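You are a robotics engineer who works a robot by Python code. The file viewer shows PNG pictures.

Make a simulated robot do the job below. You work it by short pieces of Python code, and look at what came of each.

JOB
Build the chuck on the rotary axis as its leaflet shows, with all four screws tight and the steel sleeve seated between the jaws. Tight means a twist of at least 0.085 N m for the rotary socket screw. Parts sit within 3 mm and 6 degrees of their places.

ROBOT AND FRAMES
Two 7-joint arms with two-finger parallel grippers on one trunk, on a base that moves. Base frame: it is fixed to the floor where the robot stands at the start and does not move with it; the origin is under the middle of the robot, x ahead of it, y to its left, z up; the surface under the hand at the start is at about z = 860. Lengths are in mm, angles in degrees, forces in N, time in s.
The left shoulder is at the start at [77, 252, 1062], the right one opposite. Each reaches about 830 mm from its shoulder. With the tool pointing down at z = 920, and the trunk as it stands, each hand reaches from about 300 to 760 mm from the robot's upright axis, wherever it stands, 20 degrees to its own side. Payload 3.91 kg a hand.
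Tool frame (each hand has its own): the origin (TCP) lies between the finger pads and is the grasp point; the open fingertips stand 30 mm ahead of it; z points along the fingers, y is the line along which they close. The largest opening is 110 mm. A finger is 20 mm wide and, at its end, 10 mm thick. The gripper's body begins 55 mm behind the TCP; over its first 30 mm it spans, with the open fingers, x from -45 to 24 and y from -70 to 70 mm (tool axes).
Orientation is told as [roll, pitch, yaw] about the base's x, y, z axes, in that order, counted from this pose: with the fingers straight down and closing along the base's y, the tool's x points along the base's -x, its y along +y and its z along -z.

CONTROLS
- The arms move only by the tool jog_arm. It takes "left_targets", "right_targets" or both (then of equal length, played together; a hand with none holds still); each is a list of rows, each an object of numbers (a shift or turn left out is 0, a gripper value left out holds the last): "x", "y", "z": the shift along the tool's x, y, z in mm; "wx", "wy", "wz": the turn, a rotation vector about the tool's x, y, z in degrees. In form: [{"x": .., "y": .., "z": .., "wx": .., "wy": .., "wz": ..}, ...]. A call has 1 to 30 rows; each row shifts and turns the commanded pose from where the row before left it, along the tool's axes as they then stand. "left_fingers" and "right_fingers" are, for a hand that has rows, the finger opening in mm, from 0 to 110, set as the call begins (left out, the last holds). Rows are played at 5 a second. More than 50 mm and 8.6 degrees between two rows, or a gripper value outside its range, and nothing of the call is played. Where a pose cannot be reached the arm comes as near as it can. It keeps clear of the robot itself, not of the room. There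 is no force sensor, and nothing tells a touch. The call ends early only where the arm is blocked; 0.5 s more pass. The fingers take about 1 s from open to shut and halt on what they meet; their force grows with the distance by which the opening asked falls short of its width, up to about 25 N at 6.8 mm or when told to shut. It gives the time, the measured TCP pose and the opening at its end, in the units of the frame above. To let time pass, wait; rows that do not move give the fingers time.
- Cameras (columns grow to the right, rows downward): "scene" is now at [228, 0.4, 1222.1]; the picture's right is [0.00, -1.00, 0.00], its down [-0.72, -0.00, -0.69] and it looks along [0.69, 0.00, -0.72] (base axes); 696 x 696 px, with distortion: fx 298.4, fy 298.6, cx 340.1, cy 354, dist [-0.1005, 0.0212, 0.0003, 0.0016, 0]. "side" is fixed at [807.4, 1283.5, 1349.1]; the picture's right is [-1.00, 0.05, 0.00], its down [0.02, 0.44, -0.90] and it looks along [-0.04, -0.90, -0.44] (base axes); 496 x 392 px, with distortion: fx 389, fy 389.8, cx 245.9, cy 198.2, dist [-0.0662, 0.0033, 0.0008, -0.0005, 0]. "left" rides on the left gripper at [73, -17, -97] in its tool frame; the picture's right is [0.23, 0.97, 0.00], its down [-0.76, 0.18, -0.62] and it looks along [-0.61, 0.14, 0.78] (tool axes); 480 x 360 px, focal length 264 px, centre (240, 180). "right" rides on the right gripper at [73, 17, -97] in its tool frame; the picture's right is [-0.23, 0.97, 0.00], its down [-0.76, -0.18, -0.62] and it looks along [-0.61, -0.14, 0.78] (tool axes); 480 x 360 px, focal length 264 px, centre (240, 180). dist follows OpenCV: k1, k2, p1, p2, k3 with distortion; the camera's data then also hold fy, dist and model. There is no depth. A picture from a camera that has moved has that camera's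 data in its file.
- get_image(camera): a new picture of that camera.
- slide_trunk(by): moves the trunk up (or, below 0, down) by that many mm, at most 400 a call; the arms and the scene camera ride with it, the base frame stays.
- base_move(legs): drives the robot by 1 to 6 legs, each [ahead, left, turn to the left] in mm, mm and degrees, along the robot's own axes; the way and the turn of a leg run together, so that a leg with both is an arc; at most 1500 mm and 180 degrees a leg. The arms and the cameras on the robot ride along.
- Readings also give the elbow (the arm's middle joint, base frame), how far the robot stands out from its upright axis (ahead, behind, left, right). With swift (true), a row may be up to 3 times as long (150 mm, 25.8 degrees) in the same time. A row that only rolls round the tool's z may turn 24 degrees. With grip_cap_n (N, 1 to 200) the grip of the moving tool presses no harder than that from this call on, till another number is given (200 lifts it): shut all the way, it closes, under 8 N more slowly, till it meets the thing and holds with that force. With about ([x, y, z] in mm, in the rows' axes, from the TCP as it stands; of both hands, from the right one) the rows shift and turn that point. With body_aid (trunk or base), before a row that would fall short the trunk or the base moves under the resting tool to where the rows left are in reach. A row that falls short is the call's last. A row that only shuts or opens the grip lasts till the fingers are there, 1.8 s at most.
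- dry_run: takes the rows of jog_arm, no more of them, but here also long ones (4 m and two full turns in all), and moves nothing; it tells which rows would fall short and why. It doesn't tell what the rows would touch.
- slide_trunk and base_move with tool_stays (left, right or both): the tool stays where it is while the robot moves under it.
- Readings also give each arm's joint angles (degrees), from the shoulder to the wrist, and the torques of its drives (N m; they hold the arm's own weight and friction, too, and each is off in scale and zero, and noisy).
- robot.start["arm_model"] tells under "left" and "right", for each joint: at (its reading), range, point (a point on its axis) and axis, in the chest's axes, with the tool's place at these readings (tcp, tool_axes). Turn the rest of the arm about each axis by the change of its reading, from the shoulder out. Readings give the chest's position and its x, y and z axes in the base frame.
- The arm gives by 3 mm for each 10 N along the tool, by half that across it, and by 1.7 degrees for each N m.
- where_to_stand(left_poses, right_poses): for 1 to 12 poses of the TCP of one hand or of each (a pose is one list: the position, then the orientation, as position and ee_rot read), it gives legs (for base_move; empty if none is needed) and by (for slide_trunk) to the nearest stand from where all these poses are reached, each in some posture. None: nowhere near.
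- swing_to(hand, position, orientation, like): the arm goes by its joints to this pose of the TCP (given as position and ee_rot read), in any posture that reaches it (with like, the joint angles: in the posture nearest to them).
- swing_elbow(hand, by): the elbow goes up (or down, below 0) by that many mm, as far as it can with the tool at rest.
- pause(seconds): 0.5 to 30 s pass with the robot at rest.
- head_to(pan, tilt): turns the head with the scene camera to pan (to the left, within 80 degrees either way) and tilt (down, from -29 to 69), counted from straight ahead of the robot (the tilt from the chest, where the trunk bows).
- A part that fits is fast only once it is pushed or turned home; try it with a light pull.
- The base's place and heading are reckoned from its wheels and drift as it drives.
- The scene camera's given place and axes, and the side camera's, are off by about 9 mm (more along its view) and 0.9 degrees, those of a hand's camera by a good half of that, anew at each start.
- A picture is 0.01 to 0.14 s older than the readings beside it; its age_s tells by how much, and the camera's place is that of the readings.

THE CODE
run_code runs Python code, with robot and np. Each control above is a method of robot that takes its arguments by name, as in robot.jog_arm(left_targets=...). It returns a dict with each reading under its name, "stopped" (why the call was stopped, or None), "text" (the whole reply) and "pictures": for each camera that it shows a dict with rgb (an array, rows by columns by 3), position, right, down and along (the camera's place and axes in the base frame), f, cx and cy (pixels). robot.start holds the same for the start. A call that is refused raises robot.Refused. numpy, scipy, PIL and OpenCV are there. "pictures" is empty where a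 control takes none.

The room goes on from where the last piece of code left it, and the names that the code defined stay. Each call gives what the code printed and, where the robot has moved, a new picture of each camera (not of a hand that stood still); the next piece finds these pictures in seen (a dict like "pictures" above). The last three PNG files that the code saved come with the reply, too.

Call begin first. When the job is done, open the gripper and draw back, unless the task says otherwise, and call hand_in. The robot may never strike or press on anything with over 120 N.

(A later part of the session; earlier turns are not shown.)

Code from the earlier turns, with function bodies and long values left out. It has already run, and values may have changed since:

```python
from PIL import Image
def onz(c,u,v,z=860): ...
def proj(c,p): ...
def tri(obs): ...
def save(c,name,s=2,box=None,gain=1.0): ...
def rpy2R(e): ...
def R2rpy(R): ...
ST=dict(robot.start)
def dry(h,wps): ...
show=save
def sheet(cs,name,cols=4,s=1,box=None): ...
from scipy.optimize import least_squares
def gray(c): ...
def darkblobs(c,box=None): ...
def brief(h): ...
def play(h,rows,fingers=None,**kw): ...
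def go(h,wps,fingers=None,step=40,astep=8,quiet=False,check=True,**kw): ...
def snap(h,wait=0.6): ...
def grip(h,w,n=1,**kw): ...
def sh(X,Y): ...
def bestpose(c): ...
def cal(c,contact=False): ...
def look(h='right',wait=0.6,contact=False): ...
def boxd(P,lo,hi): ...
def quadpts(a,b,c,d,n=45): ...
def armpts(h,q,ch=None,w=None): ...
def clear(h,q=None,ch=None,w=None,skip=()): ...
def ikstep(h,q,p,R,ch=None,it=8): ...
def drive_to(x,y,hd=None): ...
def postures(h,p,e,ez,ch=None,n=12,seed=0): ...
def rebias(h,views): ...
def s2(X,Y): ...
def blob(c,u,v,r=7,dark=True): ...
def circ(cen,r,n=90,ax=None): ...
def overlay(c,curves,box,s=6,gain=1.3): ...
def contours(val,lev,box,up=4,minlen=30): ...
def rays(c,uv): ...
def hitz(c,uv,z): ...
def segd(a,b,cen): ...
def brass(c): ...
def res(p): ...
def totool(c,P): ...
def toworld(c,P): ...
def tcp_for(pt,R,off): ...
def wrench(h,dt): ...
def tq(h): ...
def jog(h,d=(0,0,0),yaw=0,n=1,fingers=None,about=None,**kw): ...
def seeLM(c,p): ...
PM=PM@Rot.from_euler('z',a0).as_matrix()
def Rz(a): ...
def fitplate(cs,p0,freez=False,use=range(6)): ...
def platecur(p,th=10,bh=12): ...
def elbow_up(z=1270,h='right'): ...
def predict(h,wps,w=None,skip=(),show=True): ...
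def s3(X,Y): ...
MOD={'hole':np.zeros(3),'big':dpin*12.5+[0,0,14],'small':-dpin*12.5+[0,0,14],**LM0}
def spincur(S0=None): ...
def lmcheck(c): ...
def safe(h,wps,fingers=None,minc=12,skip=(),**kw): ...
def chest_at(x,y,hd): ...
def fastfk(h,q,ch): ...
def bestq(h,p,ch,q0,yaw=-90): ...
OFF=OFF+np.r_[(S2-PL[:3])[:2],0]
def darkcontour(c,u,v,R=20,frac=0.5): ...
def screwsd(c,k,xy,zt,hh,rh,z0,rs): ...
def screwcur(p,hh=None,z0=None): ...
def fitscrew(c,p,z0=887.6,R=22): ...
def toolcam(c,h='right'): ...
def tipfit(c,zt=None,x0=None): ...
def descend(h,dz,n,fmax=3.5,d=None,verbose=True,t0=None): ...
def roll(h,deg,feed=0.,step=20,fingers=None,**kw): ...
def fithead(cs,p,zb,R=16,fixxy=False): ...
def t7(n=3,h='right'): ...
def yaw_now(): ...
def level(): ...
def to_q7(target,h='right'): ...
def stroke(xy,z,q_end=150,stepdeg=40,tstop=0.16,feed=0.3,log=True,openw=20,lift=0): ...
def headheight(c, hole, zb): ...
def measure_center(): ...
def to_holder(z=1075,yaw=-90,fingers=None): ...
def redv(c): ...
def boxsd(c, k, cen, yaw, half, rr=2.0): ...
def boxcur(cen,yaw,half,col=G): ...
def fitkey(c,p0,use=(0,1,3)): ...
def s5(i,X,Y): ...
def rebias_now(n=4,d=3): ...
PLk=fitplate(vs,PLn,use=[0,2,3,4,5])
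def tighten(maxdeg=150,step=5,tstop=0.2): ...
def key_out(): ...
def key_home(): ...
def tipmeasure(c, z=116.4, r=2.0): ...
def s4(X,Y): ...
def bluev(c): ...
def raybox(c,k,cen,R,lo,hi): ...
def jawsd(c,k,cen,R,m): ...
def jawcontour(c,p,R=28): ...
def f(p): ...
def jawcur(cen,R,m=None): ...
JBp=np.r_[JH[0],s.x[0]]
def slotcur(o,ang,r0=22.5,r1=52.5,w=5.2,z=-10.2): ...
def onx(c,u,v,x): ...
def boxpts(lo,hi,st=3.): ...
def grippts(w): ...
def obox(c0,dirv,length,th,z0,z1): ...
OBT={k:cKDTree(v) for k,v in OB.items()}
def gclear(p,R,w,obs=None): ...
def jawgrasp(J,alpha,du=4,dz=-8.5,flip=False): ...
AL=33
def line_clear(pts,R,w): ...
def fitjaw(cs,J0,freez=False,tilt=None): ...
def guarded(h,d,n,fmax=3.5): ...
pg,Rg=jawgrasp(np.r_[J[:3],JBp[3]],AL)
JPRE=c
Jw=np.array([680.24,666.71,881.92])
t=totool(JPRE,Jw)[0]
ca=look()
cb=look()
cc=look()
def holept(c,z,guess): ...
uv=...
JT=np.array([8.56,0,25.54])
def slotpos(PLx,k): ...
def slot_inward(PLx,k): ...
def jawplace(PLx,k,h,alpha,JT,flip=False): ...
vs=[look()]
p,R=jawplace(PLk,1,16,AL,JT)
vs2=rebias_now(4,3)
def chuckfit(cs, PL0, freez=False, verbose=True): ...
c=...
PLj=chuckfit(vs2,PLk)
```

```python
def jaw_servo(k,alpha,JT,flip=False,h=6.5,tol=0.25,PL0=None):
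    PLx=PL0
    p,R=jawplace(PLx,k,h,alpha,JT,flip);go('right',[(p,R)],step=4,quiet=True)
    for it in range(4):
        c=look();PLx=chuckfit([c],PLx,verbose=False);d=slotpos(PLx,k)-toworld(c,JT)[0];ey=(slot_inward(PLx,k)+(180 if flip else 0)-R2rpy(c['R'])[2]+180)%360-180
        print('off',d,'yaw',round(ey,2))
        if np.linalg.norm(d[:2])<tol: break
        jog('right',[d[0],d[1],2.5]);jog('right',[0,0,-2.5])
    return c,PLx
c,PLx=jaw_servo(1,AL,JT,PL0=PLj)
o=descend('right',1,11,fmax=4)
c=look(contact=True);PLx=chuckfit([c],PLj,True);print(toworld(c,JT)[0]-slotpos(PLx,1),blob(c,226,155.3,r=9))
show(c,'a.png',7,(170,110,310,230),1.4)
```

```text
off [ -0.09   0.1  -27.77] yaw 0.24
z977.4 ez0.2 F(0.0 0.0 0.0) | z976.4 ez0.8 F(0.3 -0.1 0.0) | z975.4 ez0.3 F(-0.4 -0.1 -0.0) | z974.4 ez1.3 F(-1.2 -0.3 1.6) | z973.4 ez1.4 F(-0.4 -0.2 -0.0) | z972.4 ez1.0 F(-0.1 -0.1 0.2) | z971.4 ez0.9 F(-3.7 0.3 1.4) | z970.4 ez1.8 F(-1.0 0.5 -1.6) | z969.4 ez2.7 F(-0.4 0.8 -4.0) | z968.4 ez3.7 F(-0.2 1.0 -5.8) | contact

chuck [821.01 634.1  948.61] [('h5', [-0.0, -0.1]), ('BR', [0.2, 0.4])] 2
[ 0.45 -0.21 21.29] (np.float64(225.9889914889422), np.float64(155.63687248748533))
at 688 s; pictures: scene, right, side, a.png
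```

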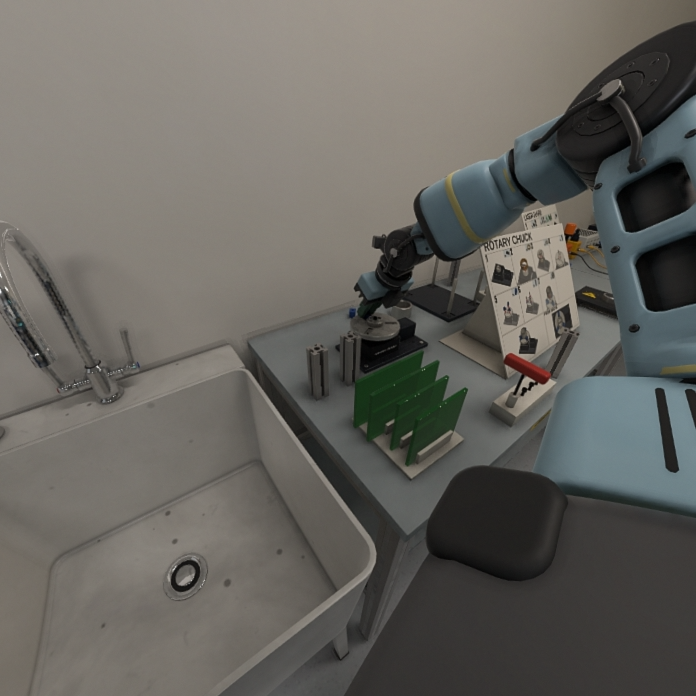

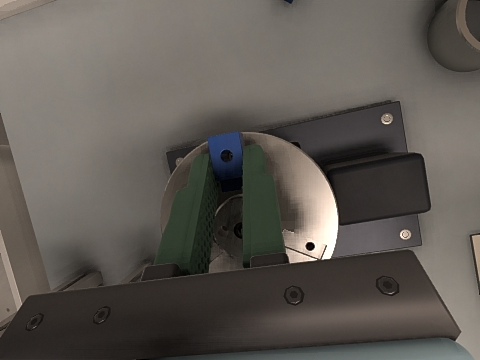

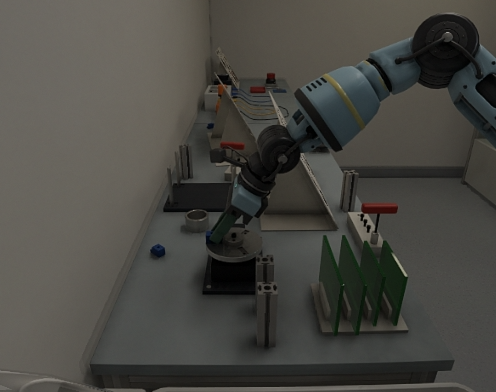

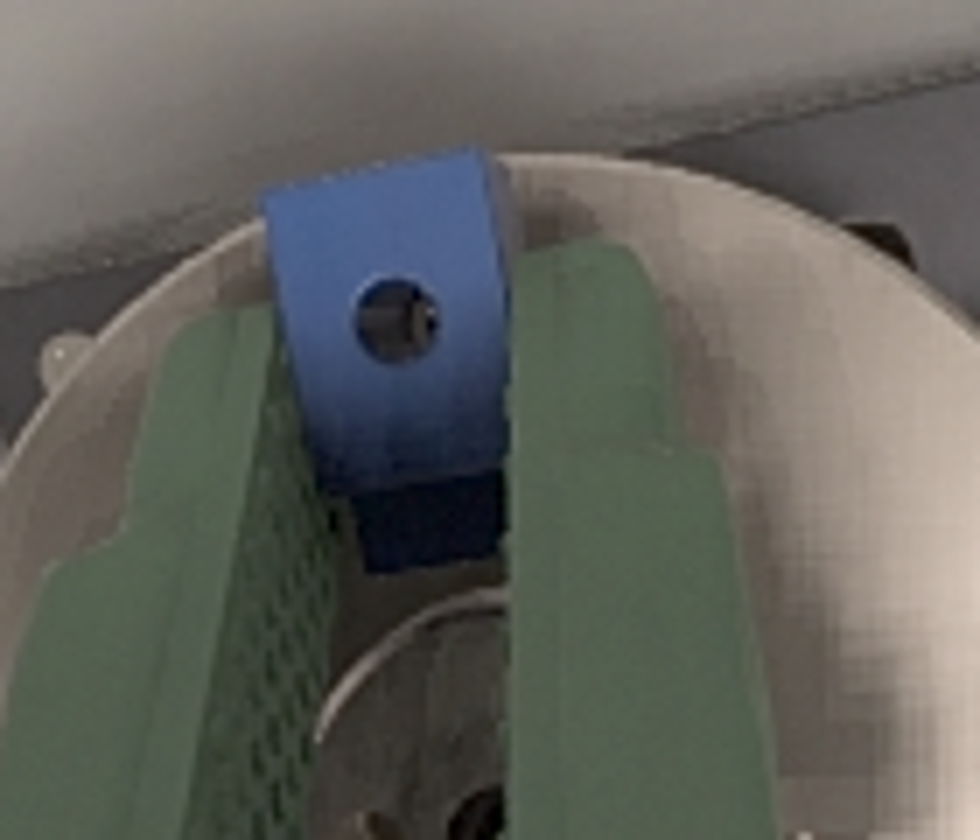

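```python
jog('right',[0,0,2.5]);grip('right',30,n=2);jog('right',[0,0,45],n=5)
safe('right',[([840,632,1035],[0,0,-185])],fingers=70,step=20,astep=6);vs=[look()]
safe('right',[([850,632,1025],[0,0,-100])],step=20);elbow_up(1235);vs.append(look())
PLx=chuckfit(vs,PLj)
def jawcheck(vs,PLx,k):
    s=slotpos(PLx,k)+[0,0,21];t=tri([(c,*blob(c,*proj(c,s),r=7)) for c in vs]);print('jaw',k,'hole - slot',t[0]-slotpos(PLx,k),t[1]);return t[0]
jawcheck(vs,PLx,1)
JM=np.array([12,12.3,21,8.9,17,11])
sheet([overlay(c,jawcur(slotpos(PLx,1)+[0,0,21],Rz(slot_inward(PLx,1))),np.array([150,30,340,200]),4,1.4) for c in vs],'a.png',2)
```

```text
right cmd [ 840.  632. 1035.] [  0.   0. 175.] err [1.  0.8 0.3] [ 0.3  0.3 -0.3] grip 69.5 q [-13 138   7  53 -35  80  -3] elb [ 542  692 1257] 
right cmd [ 850.  632. 1025.] [   0.   -0. -100.] err [ 1.2 -0.   0.7] [ 0.1  0.4 -0.1] grip 69.5 q [-18 134  20  50 -46  84 -85] elb [ 549  682 1227] 
chuck [820.05 634.38 948.29] [('h3', [-0.7, 0.8]), ('h0', [-0.9, 0.6]), ('h2', [-0.1, 0.5]), ('FR', [0.3, 1.3]), ('BL', [-0.8, 0.9]), ('BR', [0.4, 0.7]), ('h3', [0.2, -0.2]), ('h5', [0.6, 0.5]), ('h0', [0.3, 0.2])] 13
jaw 1 hole - slot [-0.37 -0.37 20.6 ] [array([0.1, 0.2]), array([ 0.2, -0.1])]
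at 696 s; pictures: scene, right, side, a.png
```

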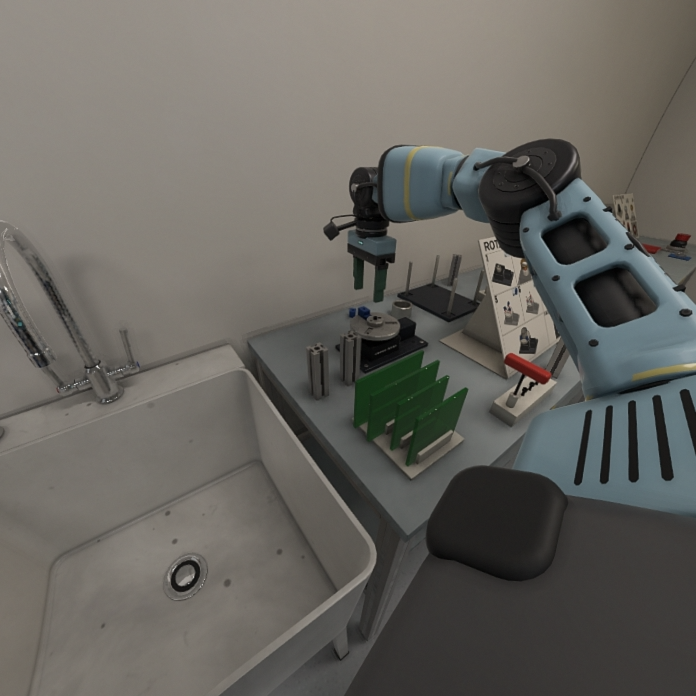

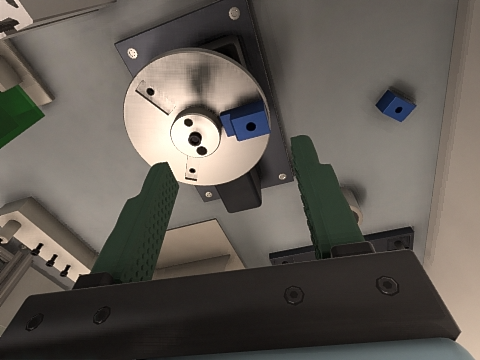

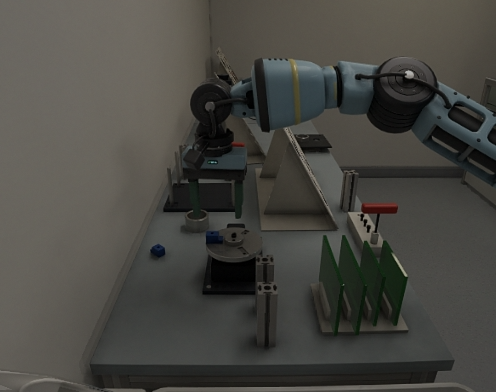

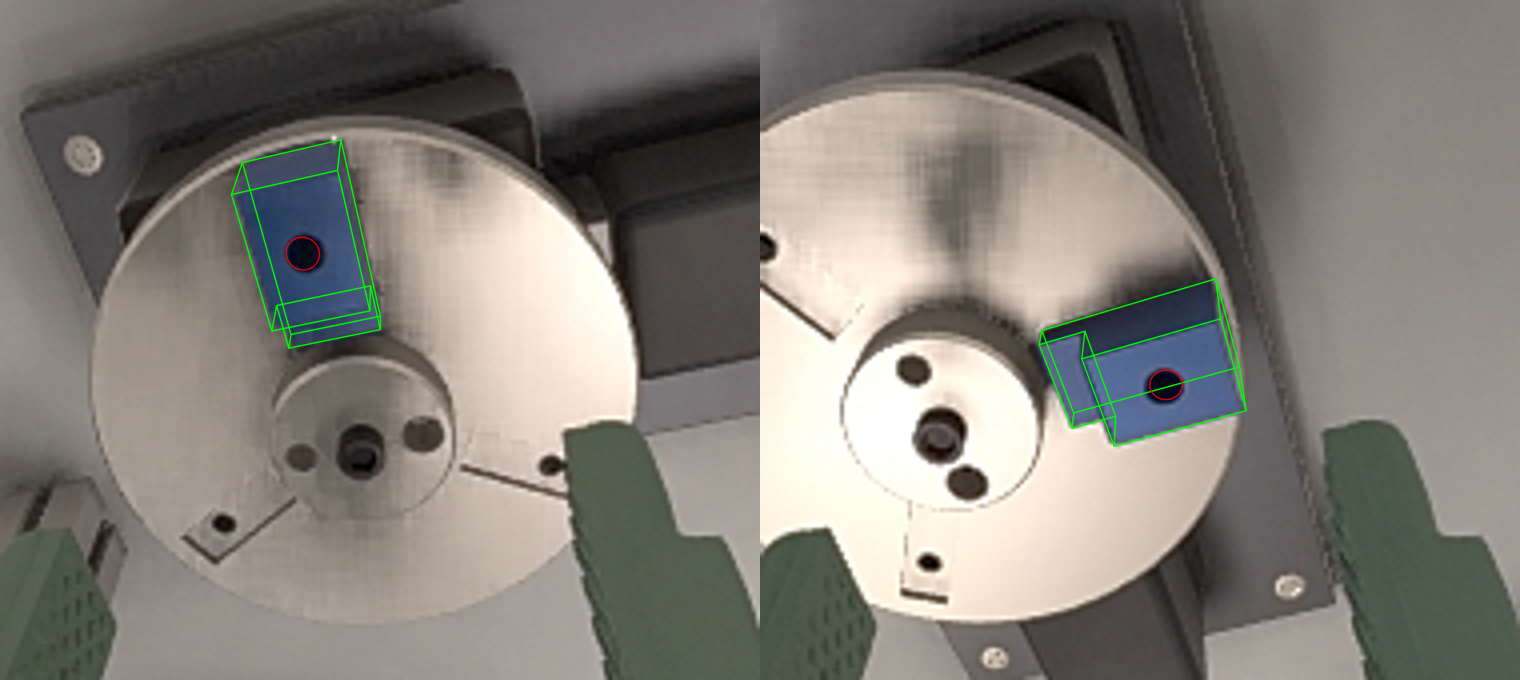

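```python
c=vs[-1];JA0=onz(c,*blob(c,398,110,r=5),882);print(JA0,'wall',onz(c,458,20,861),onz(c,437,200,861))
STAND2=list(ST['robot x, y, heading']);PL_B=PLx.copy();OFF_B=OFF.copy()
safe('right',[([780,680,1100],[0,0,-80]),([690,720,1130],[0,0,-70])],step=25);elbow_up(1300)
drive_to(193,1100,30);drive_to(178,950,30)
c=look();brief('right');print(clear('right'));show(c,'a.png',2)
```

```text
[983.71 556.33 882.  ] wall [1041.83  607.5   861.  ] [1030.52  389.64  861.  ]
right cmd [ 690.  720. 1130.] [ -0.   0. -70.] err [1.3 0.6 2. ] [ 0.2  0.3 -0.1] grip 69.5 q [ 26 124  14  97 -55  94 -85] elb [ 407  615 1281] 
base [191.7, 1100.0, 31.1] None chest [236.7, 1129.9, 1102.8]
base [174.6, 946.9, 29.5] None chest [222.2, 975.7, 1103.7]
right cmd [ 771.9  740.  1131.8] [ -0.1   0.3 -51.9] err [0. 0. 0.] [0. 0. 0.] grip 69.5 q [ 28 128   9  96 -51  90 -88] elb [ 525  561 1303] 
{'leaf1': (190, 'fore'), 'leaf2': (604, 'upper'), 'post1': (128, 'finger'), 'post2': (134, 'finger'), 'panes': (136, 'upper'), 'key': (146, 'upper'), 'post3': (292, 'upper'), 'wall': (190, 'body'), 'tap': (260, 'cam'), 'rods': (343, 'finger'), 'orange': (1162, 'upper'), 'bush': (1081, 'upper')}
at 708 s; pictures: scene, right, left, side, a.png
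```

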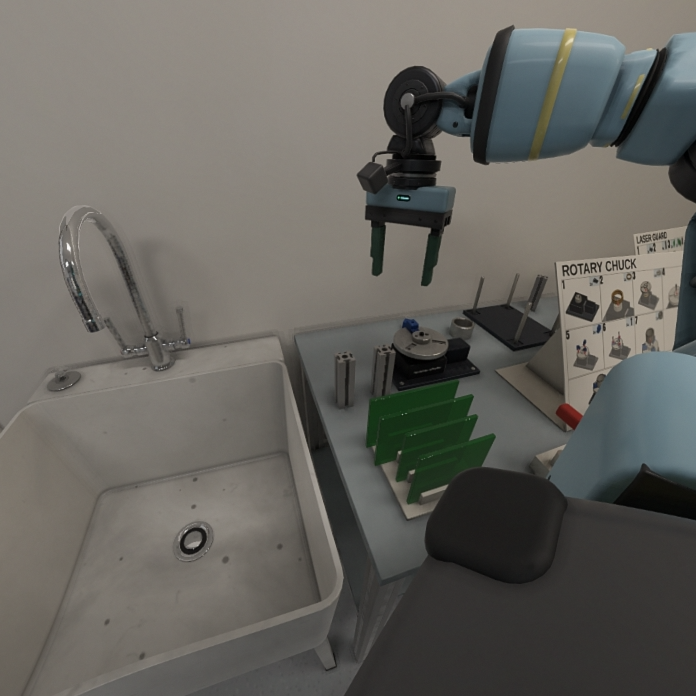

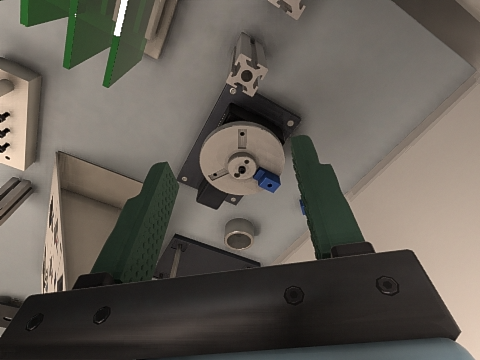

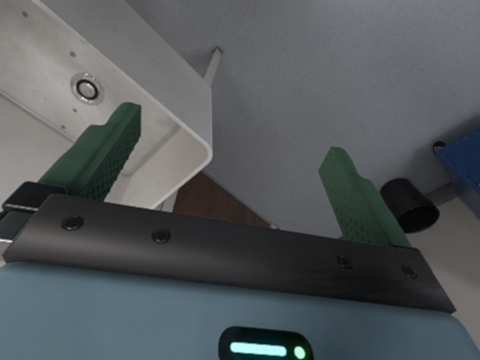

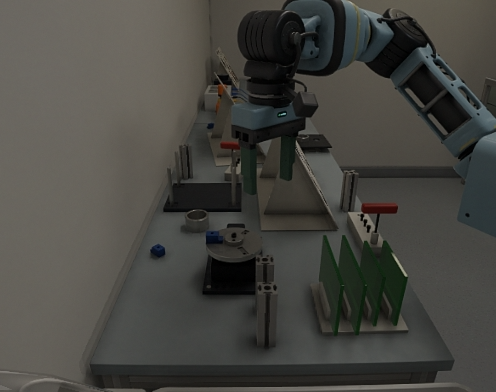

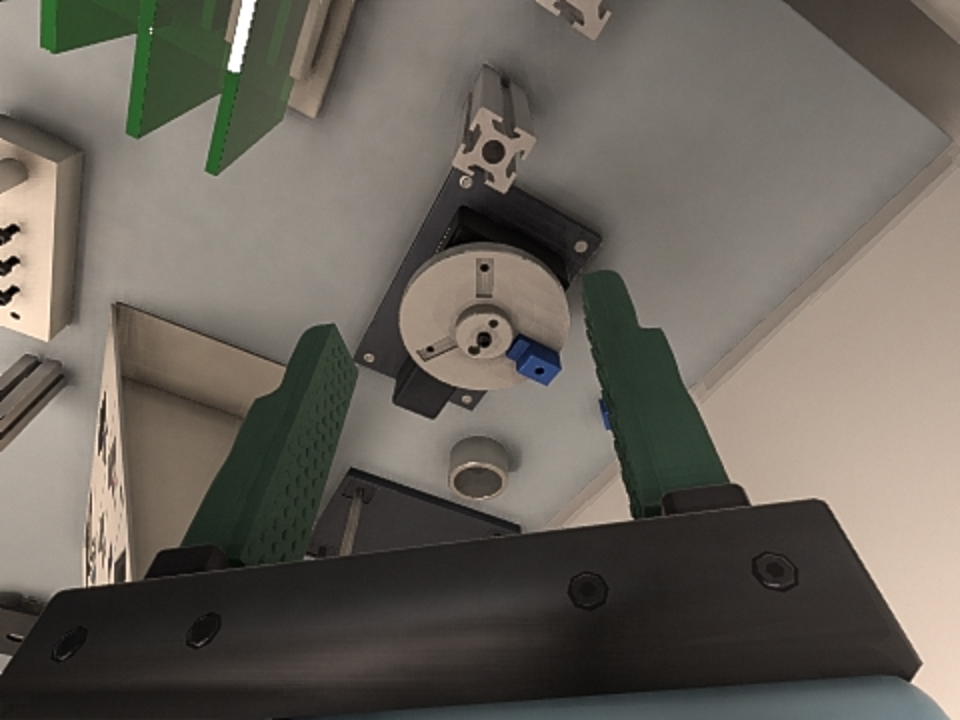

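```python
S3=onz(c,242,168,948.3);dO=np.r_[(S3-PL_B[:3])[:2],0];OFF=OFF_B+dO;print(S3,OFF)
safe('right',[([S3[0]+10,S3[1]+10,1050],[0,0,-60])],step=25);elbow_up(1250);vs=[look()]
PLa=fitplate(vs,[*S3,-95.8],use=[0,2,3,5]);dO=np.r_[(PLa-PL_B)[:2],0];OFF=OFF_B+dO
JA=JA0+dO
AV=[]
for p,e in [([JA[0]-50,JA[1]+20,1000],[0,-10,-45]),([JA[0]-55,JA[1]+10,990],[0,-10,-10]),([JA[0]-50,JA[1]+30,1000],R2rpy(Rz(-130)@rpy2R([0,0,0])))]:
    safe('right',[(p,list(e))],step=25,fingers=90);elbow_up(1220);AV.append(look())
rebias('right',vs+AV)
sheet(AV,'a.png',3,1.3,(40,0,440,250))
```

```text
[824.91 639.04 948.3 ] [23.34 11.58  0.  ]
right cmd [ 834.9  649.  1050. ] [  0.   0. -60.] err [0.3 0.3 1.7] [-0.3 -0.1 -0.1] grip 69.5 q [ 23 119   0  86 -61  85 -93] elb [ 546  536 1253] 
plate [825.15 638.13 948.3  -95.27] 4 0.07
right cmd [ 938.8  580.1 1000. ] [  0. -10. -45.] err [-0.2 -1.1 -0.2] [-0.1 -0.1 -0.3] grip 89.5 q [  -5  120   12   60  -63   75 -124] elb [ 611  581 1221] 
right cmd [933.8 570.1 990. ] [ -0. -10. -10.] err [ 1.  -0.7  0.4] [-0.  -0.1  0.2] grip 89.5 q [  -1  114   14   63  -67   74 -160] elb [ 596  551 1200] 
right cmd [ 938.8  590.1 1000. ] [  -0.    0. -130.] err [-0.8 -0.2 -1.3] [ 0.2  0.1 -0.1] grip 89.5 q [-13 130  -3  47 -32  78 -54] elb [ 632  627 1227] 
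  near now {'wall': (13, 'cam')}
bias [-0.42 -0.03  0.59] [-0.06 -0.07  0.08] [-0.   -0.13 -0.07]
at 719 s; pictures: scene, right, side, a.png
```

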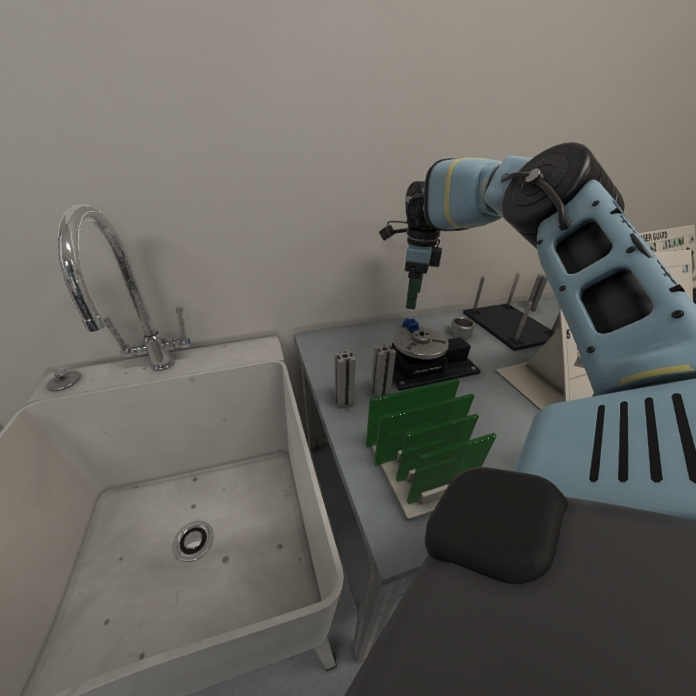

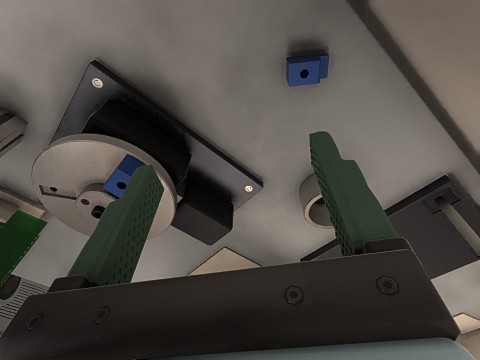

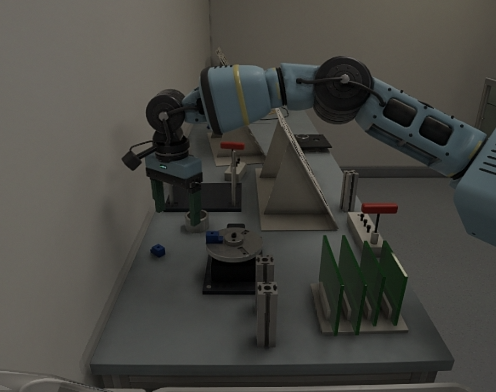

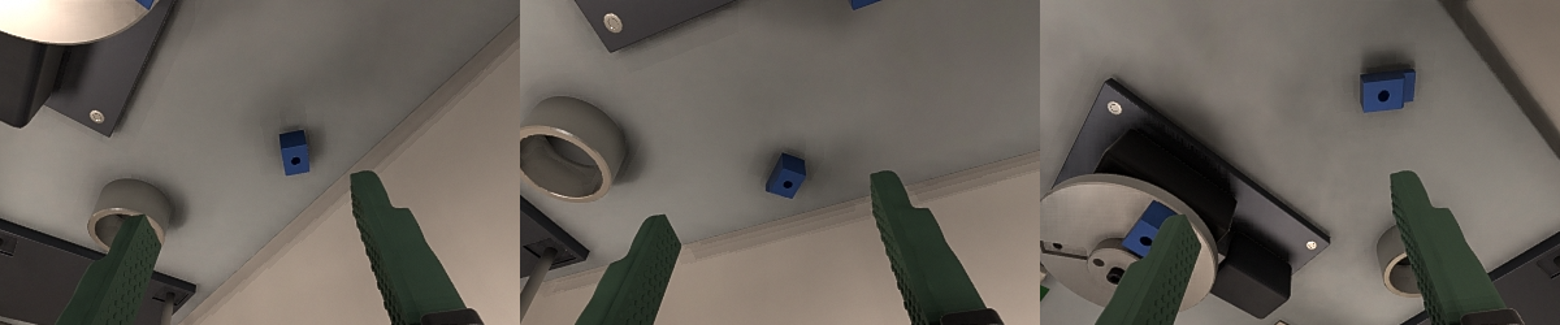

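```python
import inspect
brief('right')
sheet(AV,'av.png',cols=3,s=1)
```

```text
right cmd [ 938.4  590.1 1000.6] [   0.1   -0.  -129.9] err [-0.5 -0.1 -1.7] [0.1 0.1 0.2] grip 89.5 q [-13 130  -3  47 -32  78 -54] elb [ 632  627 1227]
at 719 s; pictures: av.png
```

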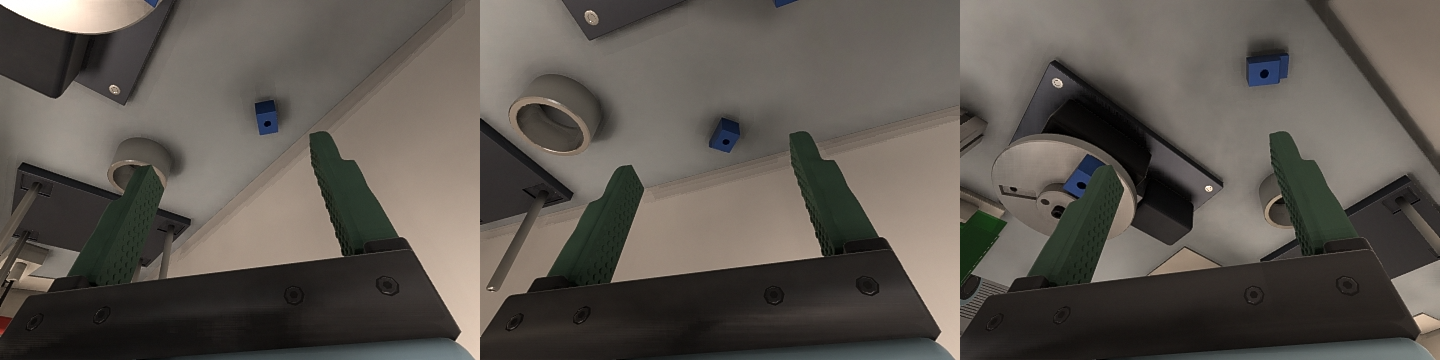

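```python
obs=[(c,*blob(c,*uv,r=6)) for c,uv in zip(AV,[(267,123),(245,141),(304,73)])]
t=tri(obs);print(t)
for c in AV: print(c['position'].round(1),R2rpy(c['R']).round(1),c['P'].round(1))
best=[]
for y0 in (-60,-45,-30):
    J=fitjaw(AV,np.r_[t[0][:2],882.,y0])
ims=[]
for c in AV:
    u,v=proj(c,J[:3]);b=np.array([u-40,v-40,u+40,v+40]).astype(int)
    ims.append(overlay(c,jawcur(J[:3],Rz(J[3])),b,s=6,gain=1.6))
Image.fromarray(np.hstack(ims)).save('a.png')
```

```text
(array([990.23, 561.44, 882.  ]), [array([0.1, 0.5]), array([ 0.1, -0.5]), array([-0.,  0.])])
[ 887.1  669.5 1080.6] [  0.1  -9.9 -45. ] [ 938.4  580.  1000.5]
[ 840.   614.  1070.5] [  0.  -10.1  -9.9] [933.6 570.1 990.7]
[1013.1  637.5 1096.4] [  -0.1    0.  -129.7] [ 938.2  590.1 1000.4]
jaw [990.03 561.78 882.   -46.45] 0.29 hole [array([989.8 , 561.82]), array([990.71, 561.14]), array([990.21, 561.37])]
jaw [990.03 561.78 882.   -46.45] 0.29 hole [array([989.8 , 561.82]), array([990.71, 561.14]), array([990.21, 561.37])]
jaw [990.03 561.78 882.   -46.45] 0.29 hole [array([989.8 , 561.82]), array([990.71, 561.14]), array([990.21, 561.37])]
at 719 s; pictures: a.png
```

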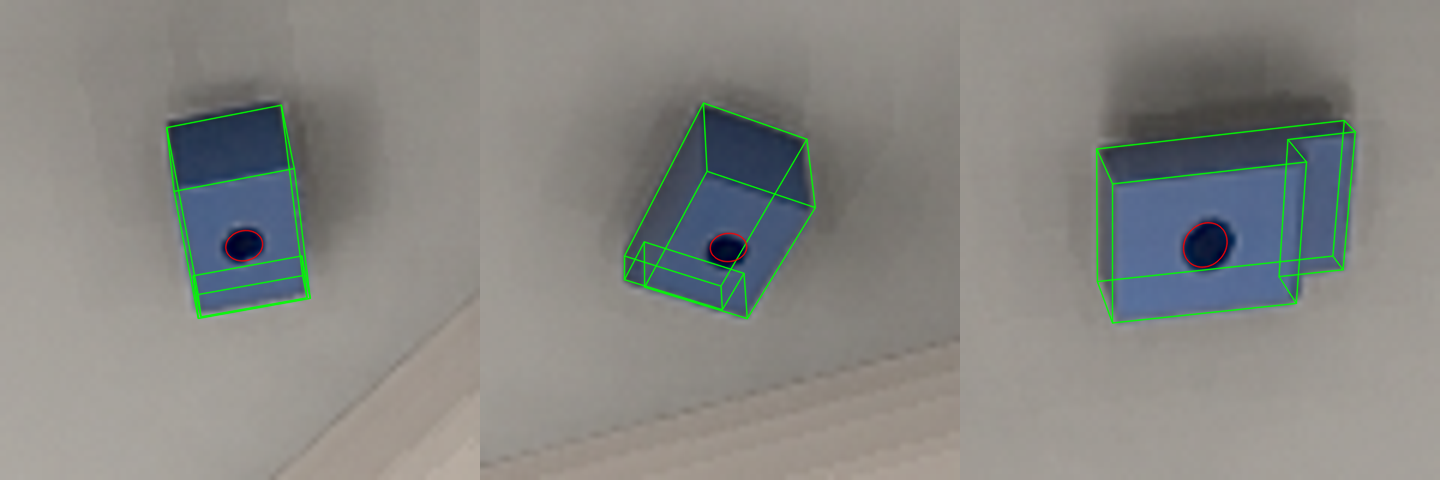

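```python
JA=J.copy()
ims=[]
for c in AV:
    cur=[(np.array([[x,y,861.] for y in np.linspace(480,640,9)]),col) for x,col in ((1035,(0,255,0)),(1055,(255,0,0)))]
    ims.append(overlay(c,cur,np.array([160,0,480,240]),s=2,gain=1.3))
Image.fromarray(np.hstack(ims)).save('a.png')
for a in (25,30,35,40):
    p,R=jawgrasp(JA,a,du=0,flip=True)
    G_=grippts(26)
    print(a,p.round(1),R2rpy(R).round(1),{n:((P_@R.T+p)[:,0].max().round(1),(P_@R.T+p)[:,2].min().round(1)) for n,P_ in G_.items()})
```

```text
25 [981.3 571.  900.7] [  0.   25.  133.6] {'tip': (np.float64(1013.7), np.float64(869.3)), 'finger': (np.float64(1009.5), np.float64(895.1)), 'body': (np.float64(1031.0), np.float64(931.5)), 'cam': (np.float64(1029.4), np.float64(994.0)), 'wrist': (np.float64(1008.5), np.float64(985.9))}
30 [979.7 572.7 899.5] [  0.   30.  133.6] {'tip': (np.float64(1013.4), np.float64(868.5)), 'finger': (np.float64(1007.6), np.float64(893.1)), 'body': (np.float64(1025.8), np.float64(924.6)), 'cam': (np.float64(1020.7), np.float64(994.4)), 'wrist': (np.float64(999.5), np.float64(976.6))}
35 [978.2 574.3 898.1] [  0.   35.  133.6] {'tip': (np.float64(1013.1), np.float64(867.8)), 'finger': (np.float64(1005.8), np.float64(890.9)), 'body': (np.float64(1020.7), np.float64(917.3)), 'cam': (np.float64(1011.7), np.float64(993.9)), 'wrist': (np.float64(990.7), np.float64(966.5))}
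40 [976.7 575.8 896.5] [  0.   40.  133.6] {'tip': (np.float64(1012.7), np.float64(867.1)), 'finger': (np.float64(1004.0), np.float64(888.6)), 'body': (np.float64(1015.8), np.float64(909.7)), 'cam': (np.float64(1002.6), np.float64(992.5)), 'wrist': (np.float64(982.2), np.float64(955.7))}
at 719 s; pictures: a.png
```

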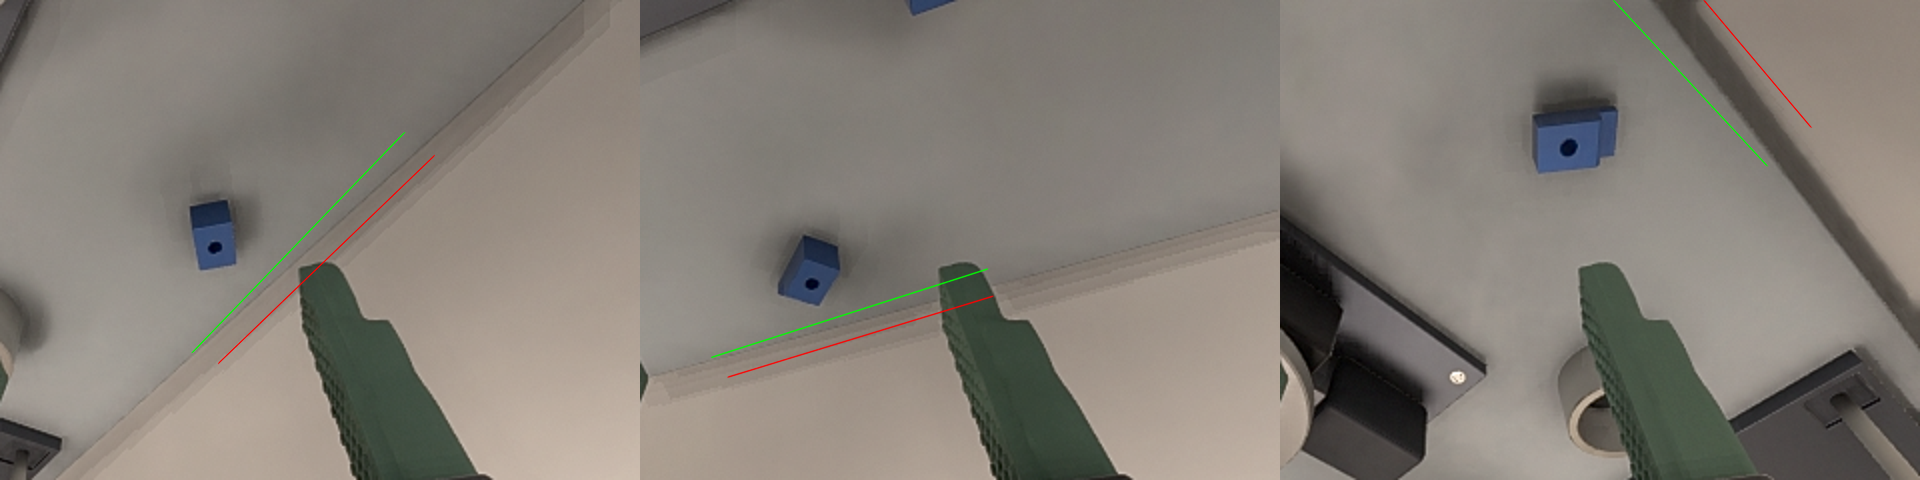

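```python
for k,t in OBT.items(): print(k,t.data.min(0).round(),t.data.max(0).round())
print(MOD,PM)
save(AV[2],'a.png',s=4,box=(10,40,300,290),gain=1.8)
save(AV[0],'b.png',s=4,box=(0,0,240,240),gain=1.8)
```

```text
pane1 [650. 682. 862.] [668. 837. 972.]
pane2 [614. 684. 862.] [632. 839. 972.]
pane3 [580. 700. 862.] [594. 815. 985.]
rack [522. 688. 861.] [682. 830. 866.]
key [466. 575. 964.] [546. 599. 984.]
post1 [756. 731. 861.] [790. 765. 971.]
chuck [755. 515. 861.] [880. 710. 938.]
table [600. 580. 860.] [760. 740. 861.]
{'hole': array([0., 0., 0.]), 'big': array([ -0.87, -12.47,  14.  ]), 'small': array([ 0.87, 12.47, 14.  ]), 'FL': array([-43.94,  60.86, -55.27]), 'BL': array([ 51.28,  54.48, -55.27]), 'FR': array([ -55.68, -113.98,  -55.27]), 'BR': array([  39.54, -120.36,  -55.27])} [[-12.5    0.03   0.04]
 [  0.     0.     0.  ]
 [ 12.52   0.03  -0.04]
 [-37.28 -21.36 -14.05]
 [ -0.02  43.02 -14.16]
 [ 37.2  -21.47 -14.2 ]]
at 719 s; pictures: a.png, b.png
```

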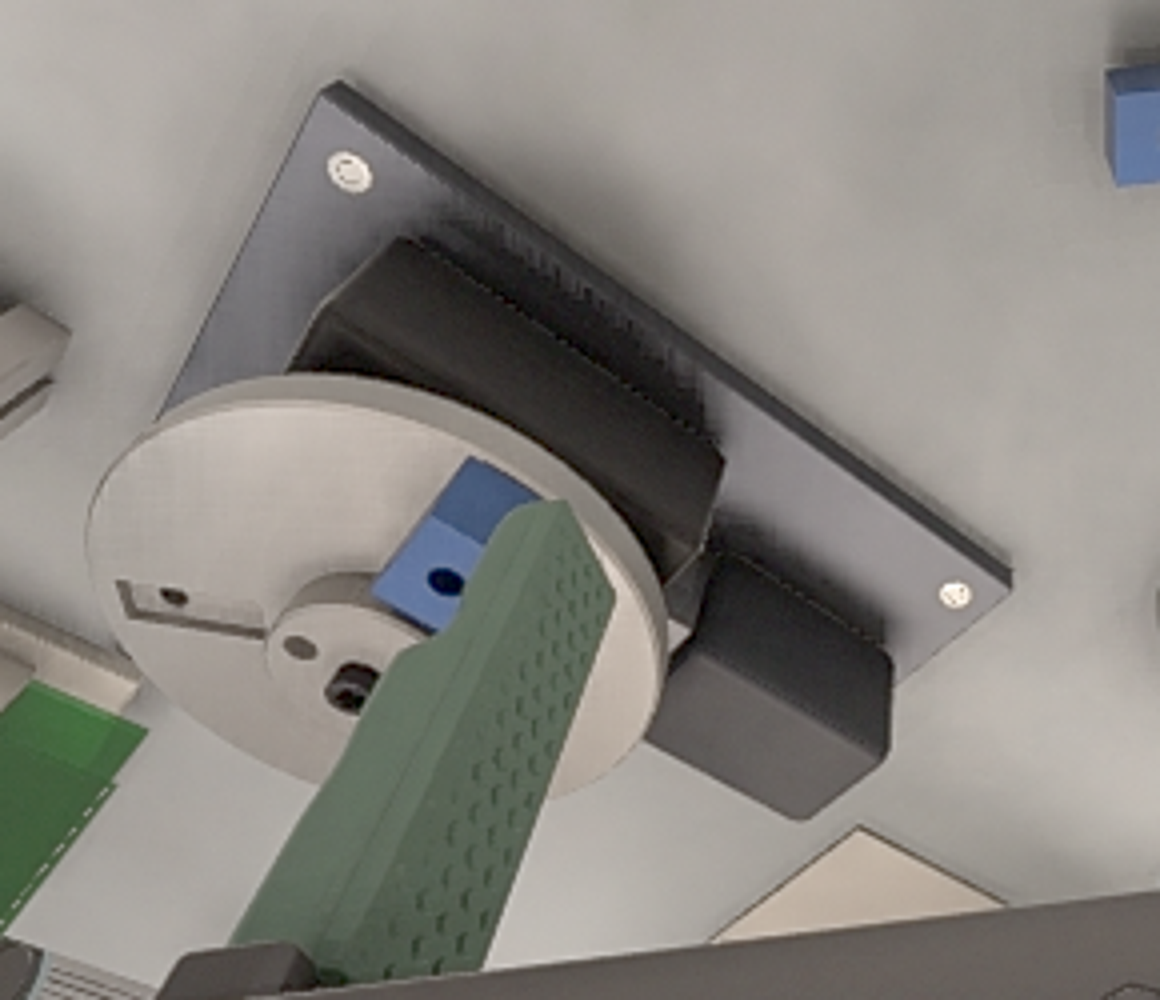

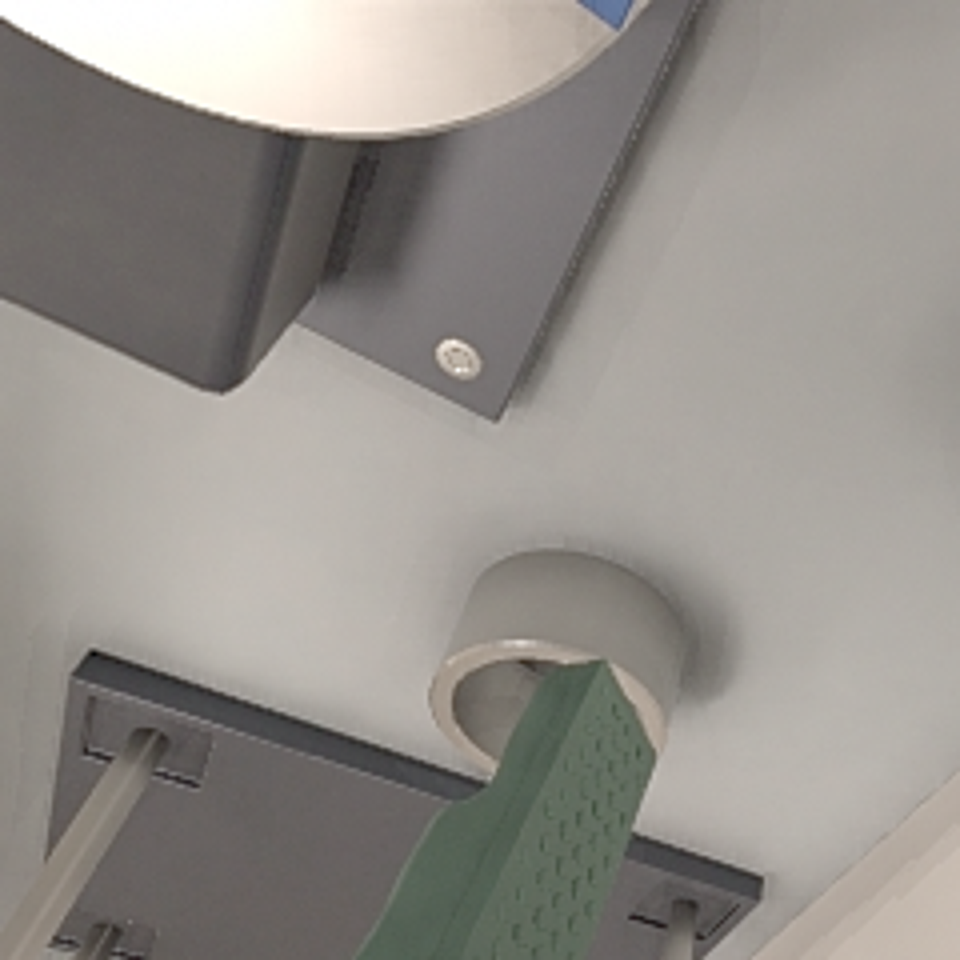

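```python
from scipy.spatial import cKDTree
def cylpts(c,r,z0,z1,st=3):
    P=[]
    for rr in np.arange(0,r+0.01,r/np.ceil(r/st)):
        n=max(1,int(2*np.pi*rr/st));a=np.arange(n)*2*np.pi/n;P.append(np.c_[c[0]+rr*np.cos(a),c[1]+rr*np.sin(a),np.full(n,z1)])
    n=int(2*np.pi*r/st);a=np.arange(n)*2*np.pi/n
    for z in np.arange(z0,z1,st): P.append(np.c_[c[0]+r*np.cos(a),c[1]+r*np.sin(a),np.full(n,z)])
    return np.vstack(P)
def jawpts(PLx,k):
    R=Rz(slot_inward(PLx,k));return np.vstack([boxpts((-12,-9,-17),(12.3,9,0),1.5),boxpts((12.3,-9,-17),(21,9,-11),1.5)])@R.T+slotpos(PLx,k)+[0,0,21]
def obstacles(PLx,jaws=(),extra={}):
    d=PLx[:3]-PL_B[:3];o={k:cKDTree(OBT[k].data+d) for k in('pane1','pane2','pane3','post1','key')}
    o['plate']=cKDTree(np.vstack([cylpts(PLx,60,926,938.3,2),cylpts(PLx,20,938,948.5,2),cylpts(PLx,5,948,955,2)]))
    o['motor']=cKDTree(boxpts((-50,-135,-87),(50,50,-28),4)@Rz(PLx[3]+90).T+PLx[:3])
    for k in jaws: o['jaw%d'%k]=cKDTree(jawpts(PLx,k))
    for k,v in extra.items(): o[k]=cKDTree(v)
    return o
OA=obstacles(PLa,(1,),{'wall':np.array([[1040+(y-480)*5/160,y,z] for y in np.arange(400,760,4.) for z in np.arange(861,1200,4.)]),'sleeve':cylpts((905,460),31,861,900)})
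pg,Rg=jawgrasp(JA,30,du=2,flip=True)
print({k:v for k,v in gclear(pg,Rg,26,OA).items() if v[0]<60})
JT0=Rg.T@(JA[:3]-pg);print(JT0)
pp,Rp=jawplace(PLa,0,0,30,JT0,True);print(pp,R2rpy(Rp),{k:v for k,v in gclear(pp,Rp,30,OA).items() if v[0]<60})
W=[([880,605,1040],[0,0,-130]),([880,605,1040],[0,10,-180]),([890,605,1030],Rg),(pg+[-10,10,60],Rg),(pg,Rg),(pg+[-10,10,110],Rg),(pp+[0,0,50],Rp),(pp,Rp)]
for i in (3,5,8): predict('right',W[:i],w=26)
print(dry('right',W))
```

```text
{'plate': (np.float64(18.7), 'body'), 'motor': (np.float64(15.8), 'body'), 'jaw1': (np.float64(21.3), 'body'), 'wall': (np.float64(17.4), 'body')}
[ 2.52 -0.   21.64]
[801.87 689.02 972.73] [ -0.    30.   114.73] {'pane1': (np.float64(53.6), 'body'), 'post1': (np.float64(26.9), 'body'), 'plate': (np.float64(3.5), 'tip'), 'motor': (np.float64(21.5), 'tip'), 'jaw1': (np.float64(36.3), 'tip')}
pred q [ 12 146 -24  93 -61  44  78] elb [ 554.  648. 1340.] ikerr 0.0 {'wall': (28, 'cam'), 'joint2': (0, 'limit')}
pred q [-19 135 -10  66 -59  39  72] elb [ 649.  651. 1219.] ikerr 0.0 {'wall': (26, 'body'), 'joint2': (0, 'limit')}
pred q [ 11 145 -11 113 -76  57 124] elb [ 561.  653. 1337.] ikerr 0.0 {'post1': (27, 'body'), 'post2': (54, 'body'), 'panes': (48, 'body'), 'wall': (26, 'body'), 'joint2': (0, 'limit')}
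every row is in reach
{'stopped': None, 'text': 'every row is in reach', 'every row is in reach': '', 'pictures': {}}
at 719 s; pictures: scene, side
```

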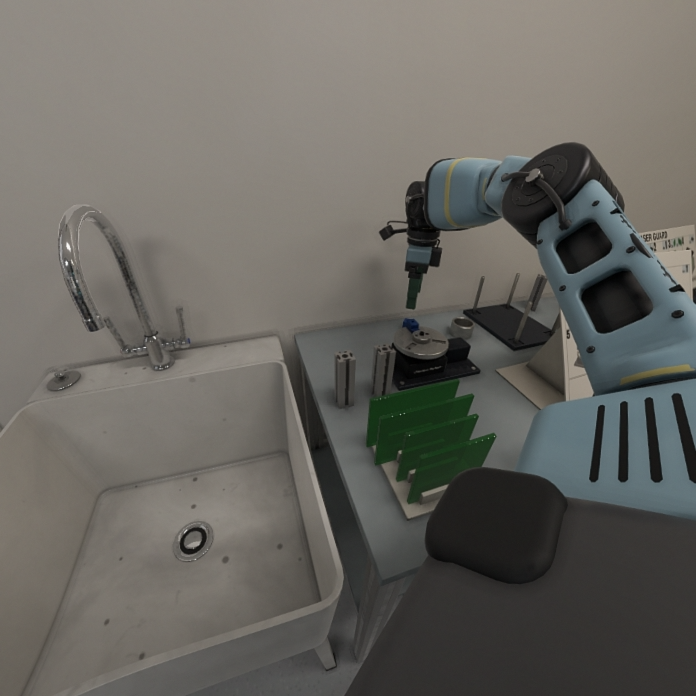

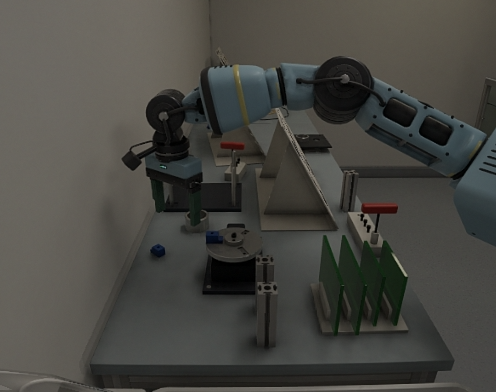

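```python
safe('right',W[:3],fingers=26,step=25)
safe('right',[(pg+[-10,10,60],Rg)],step=15)
vs=rebias_now()
c=look();print(holept(c,882,JA[:3]))
J=fitjaw([c],JA)
Image.fromarray(overlay(c,jawcur(JA[:3],Rz(JA[3])),np.array([140,40,340,220]),s=5,gain=1.5)).save('a.png')
```

```text
right cmd [ 890.  605. 1030.] [  0.   30.  133.6] err [-1.9 -0.  -0.3] [ 0.3 -0.1  0.1] grip 26.3 q [ 15 140 -20  94 -70  50  82] elb [ 551  614 1326] 
right cmd [971.1 581.2 959.5] [  0.   30.  133.6] err [-0.2 -0.7 -0.1] [ 0.3  0.  -0.4] grip 26.3 q [ -8 129  -3  70 -72  51  75] elb [ 624  618 1237] 
bias [ 0.46  0.47 -0.4 ] [ 0.32 -0.05 -0.3 ] [ 0.08 -0.2   0.39]
(array([990.27, 561.79, 882.  ]), (np.float64(238.13014930039867), np.float64(140.37934808098177)))
jaw [991.18 562.78 882.   -48.36] 0.35 hole [array([990.22, 561.75])]
at 728 s; pictures: scene, right, side, a.png
```

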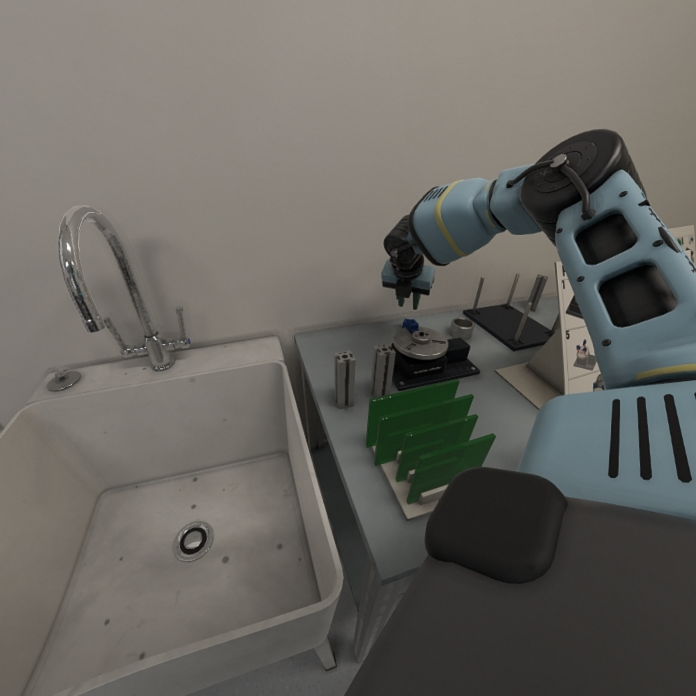

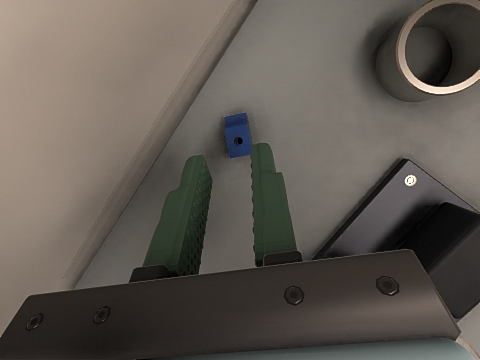

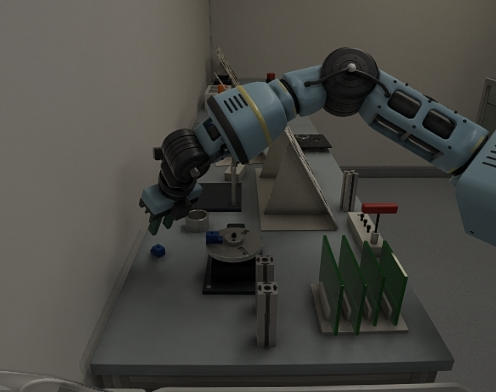

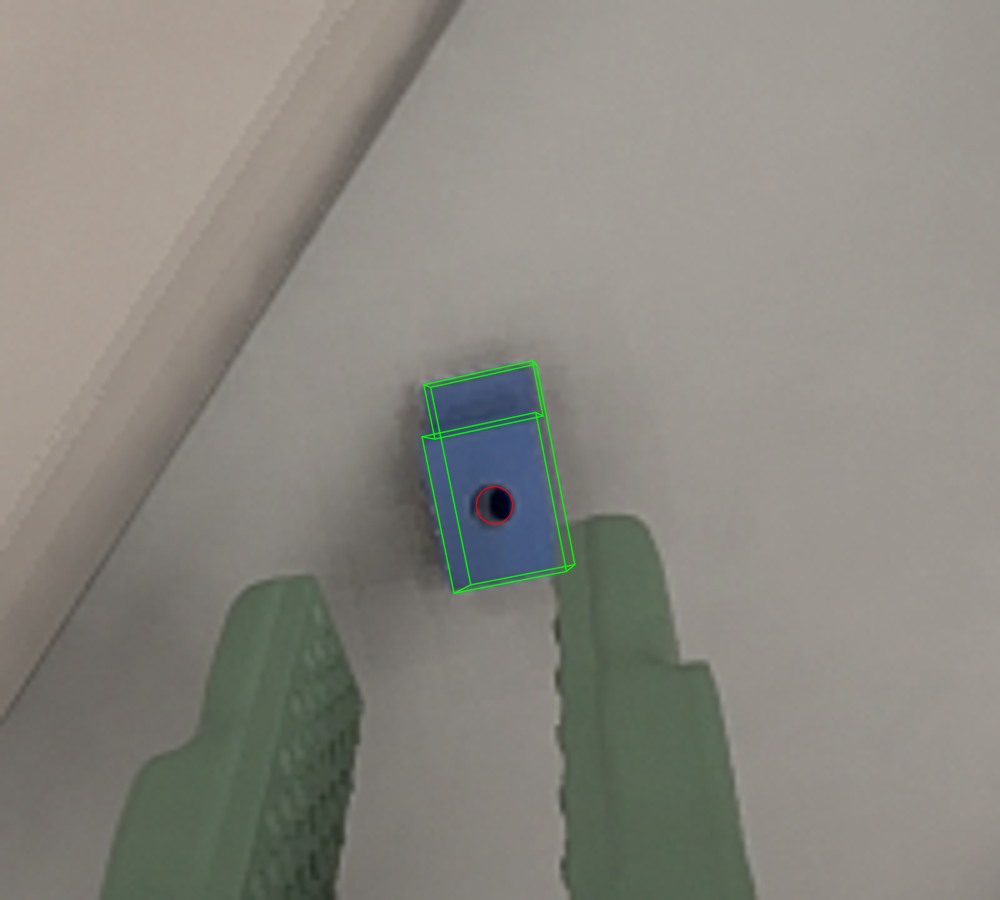

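```python
safe('right',[(pg+[0,0,20],Rg)],step=8,minc=10)
c=look();hp=holept(c,882,JA[:3]);print(hp, totool(c,hp[0]), totool(c,JA[:3]))
ok=guarded('right',[0,0,-20],7)
brief('right')
c=look();hp=holept(c,882,JA[:3]);print(hp, totool(c,hp[0]), totool(c,JA[:3]))
Image.fromarray(overlay(c,jawcur(JA[:3],Rz(JA[3])),np.array([140,80,340,260]),s=5,gain=1.5)).save('a.png')
```

```text
right cmd [981.1 571.2 919.5] [  0.   30.  133.6] err [ 0.  -0.1  1.6] [-0.2  0.2  0.2] grip 26.3 q [-16 128  -1  66 -72  47  74] elb [ 637  622 1215] 
  near now {'wall': (27, 'body')}
(array([990.61, 562.02, 882.  ]), (np.float64(232.8713846153846), np.float64(164.28861538461538))) [[-7.46 -0.68 39.35]] [[-7.66 -0.1  39.24]]
[-1.3  0.3  0.2] [-0.1 -0.2 -1. ] [ 0.1 -0.2  1.1] [ 0.7 -0.1 -1. ] [ 0.2 -0.3  0.1] [-1.  -0.   1.1] 
right cmd [981.1 571.2 899.5] [  0.   30.  133.6] err [0.6 0.4 0.7] [-0.2  0.3  0.1] grip 26.3 q [-18 128   0  66 -72  45  76] elb [ 641  624 1206] 
(array([990.29, 561.7 , 882.  ]), (np.float64(228.32019248565612), np.float64(167.7076439015362))) [[ 2.73 -0.09 21.85]] [[ 2.52  0.05 21.73]]
at 734 s; pictures: scene, right, side, a.png
```

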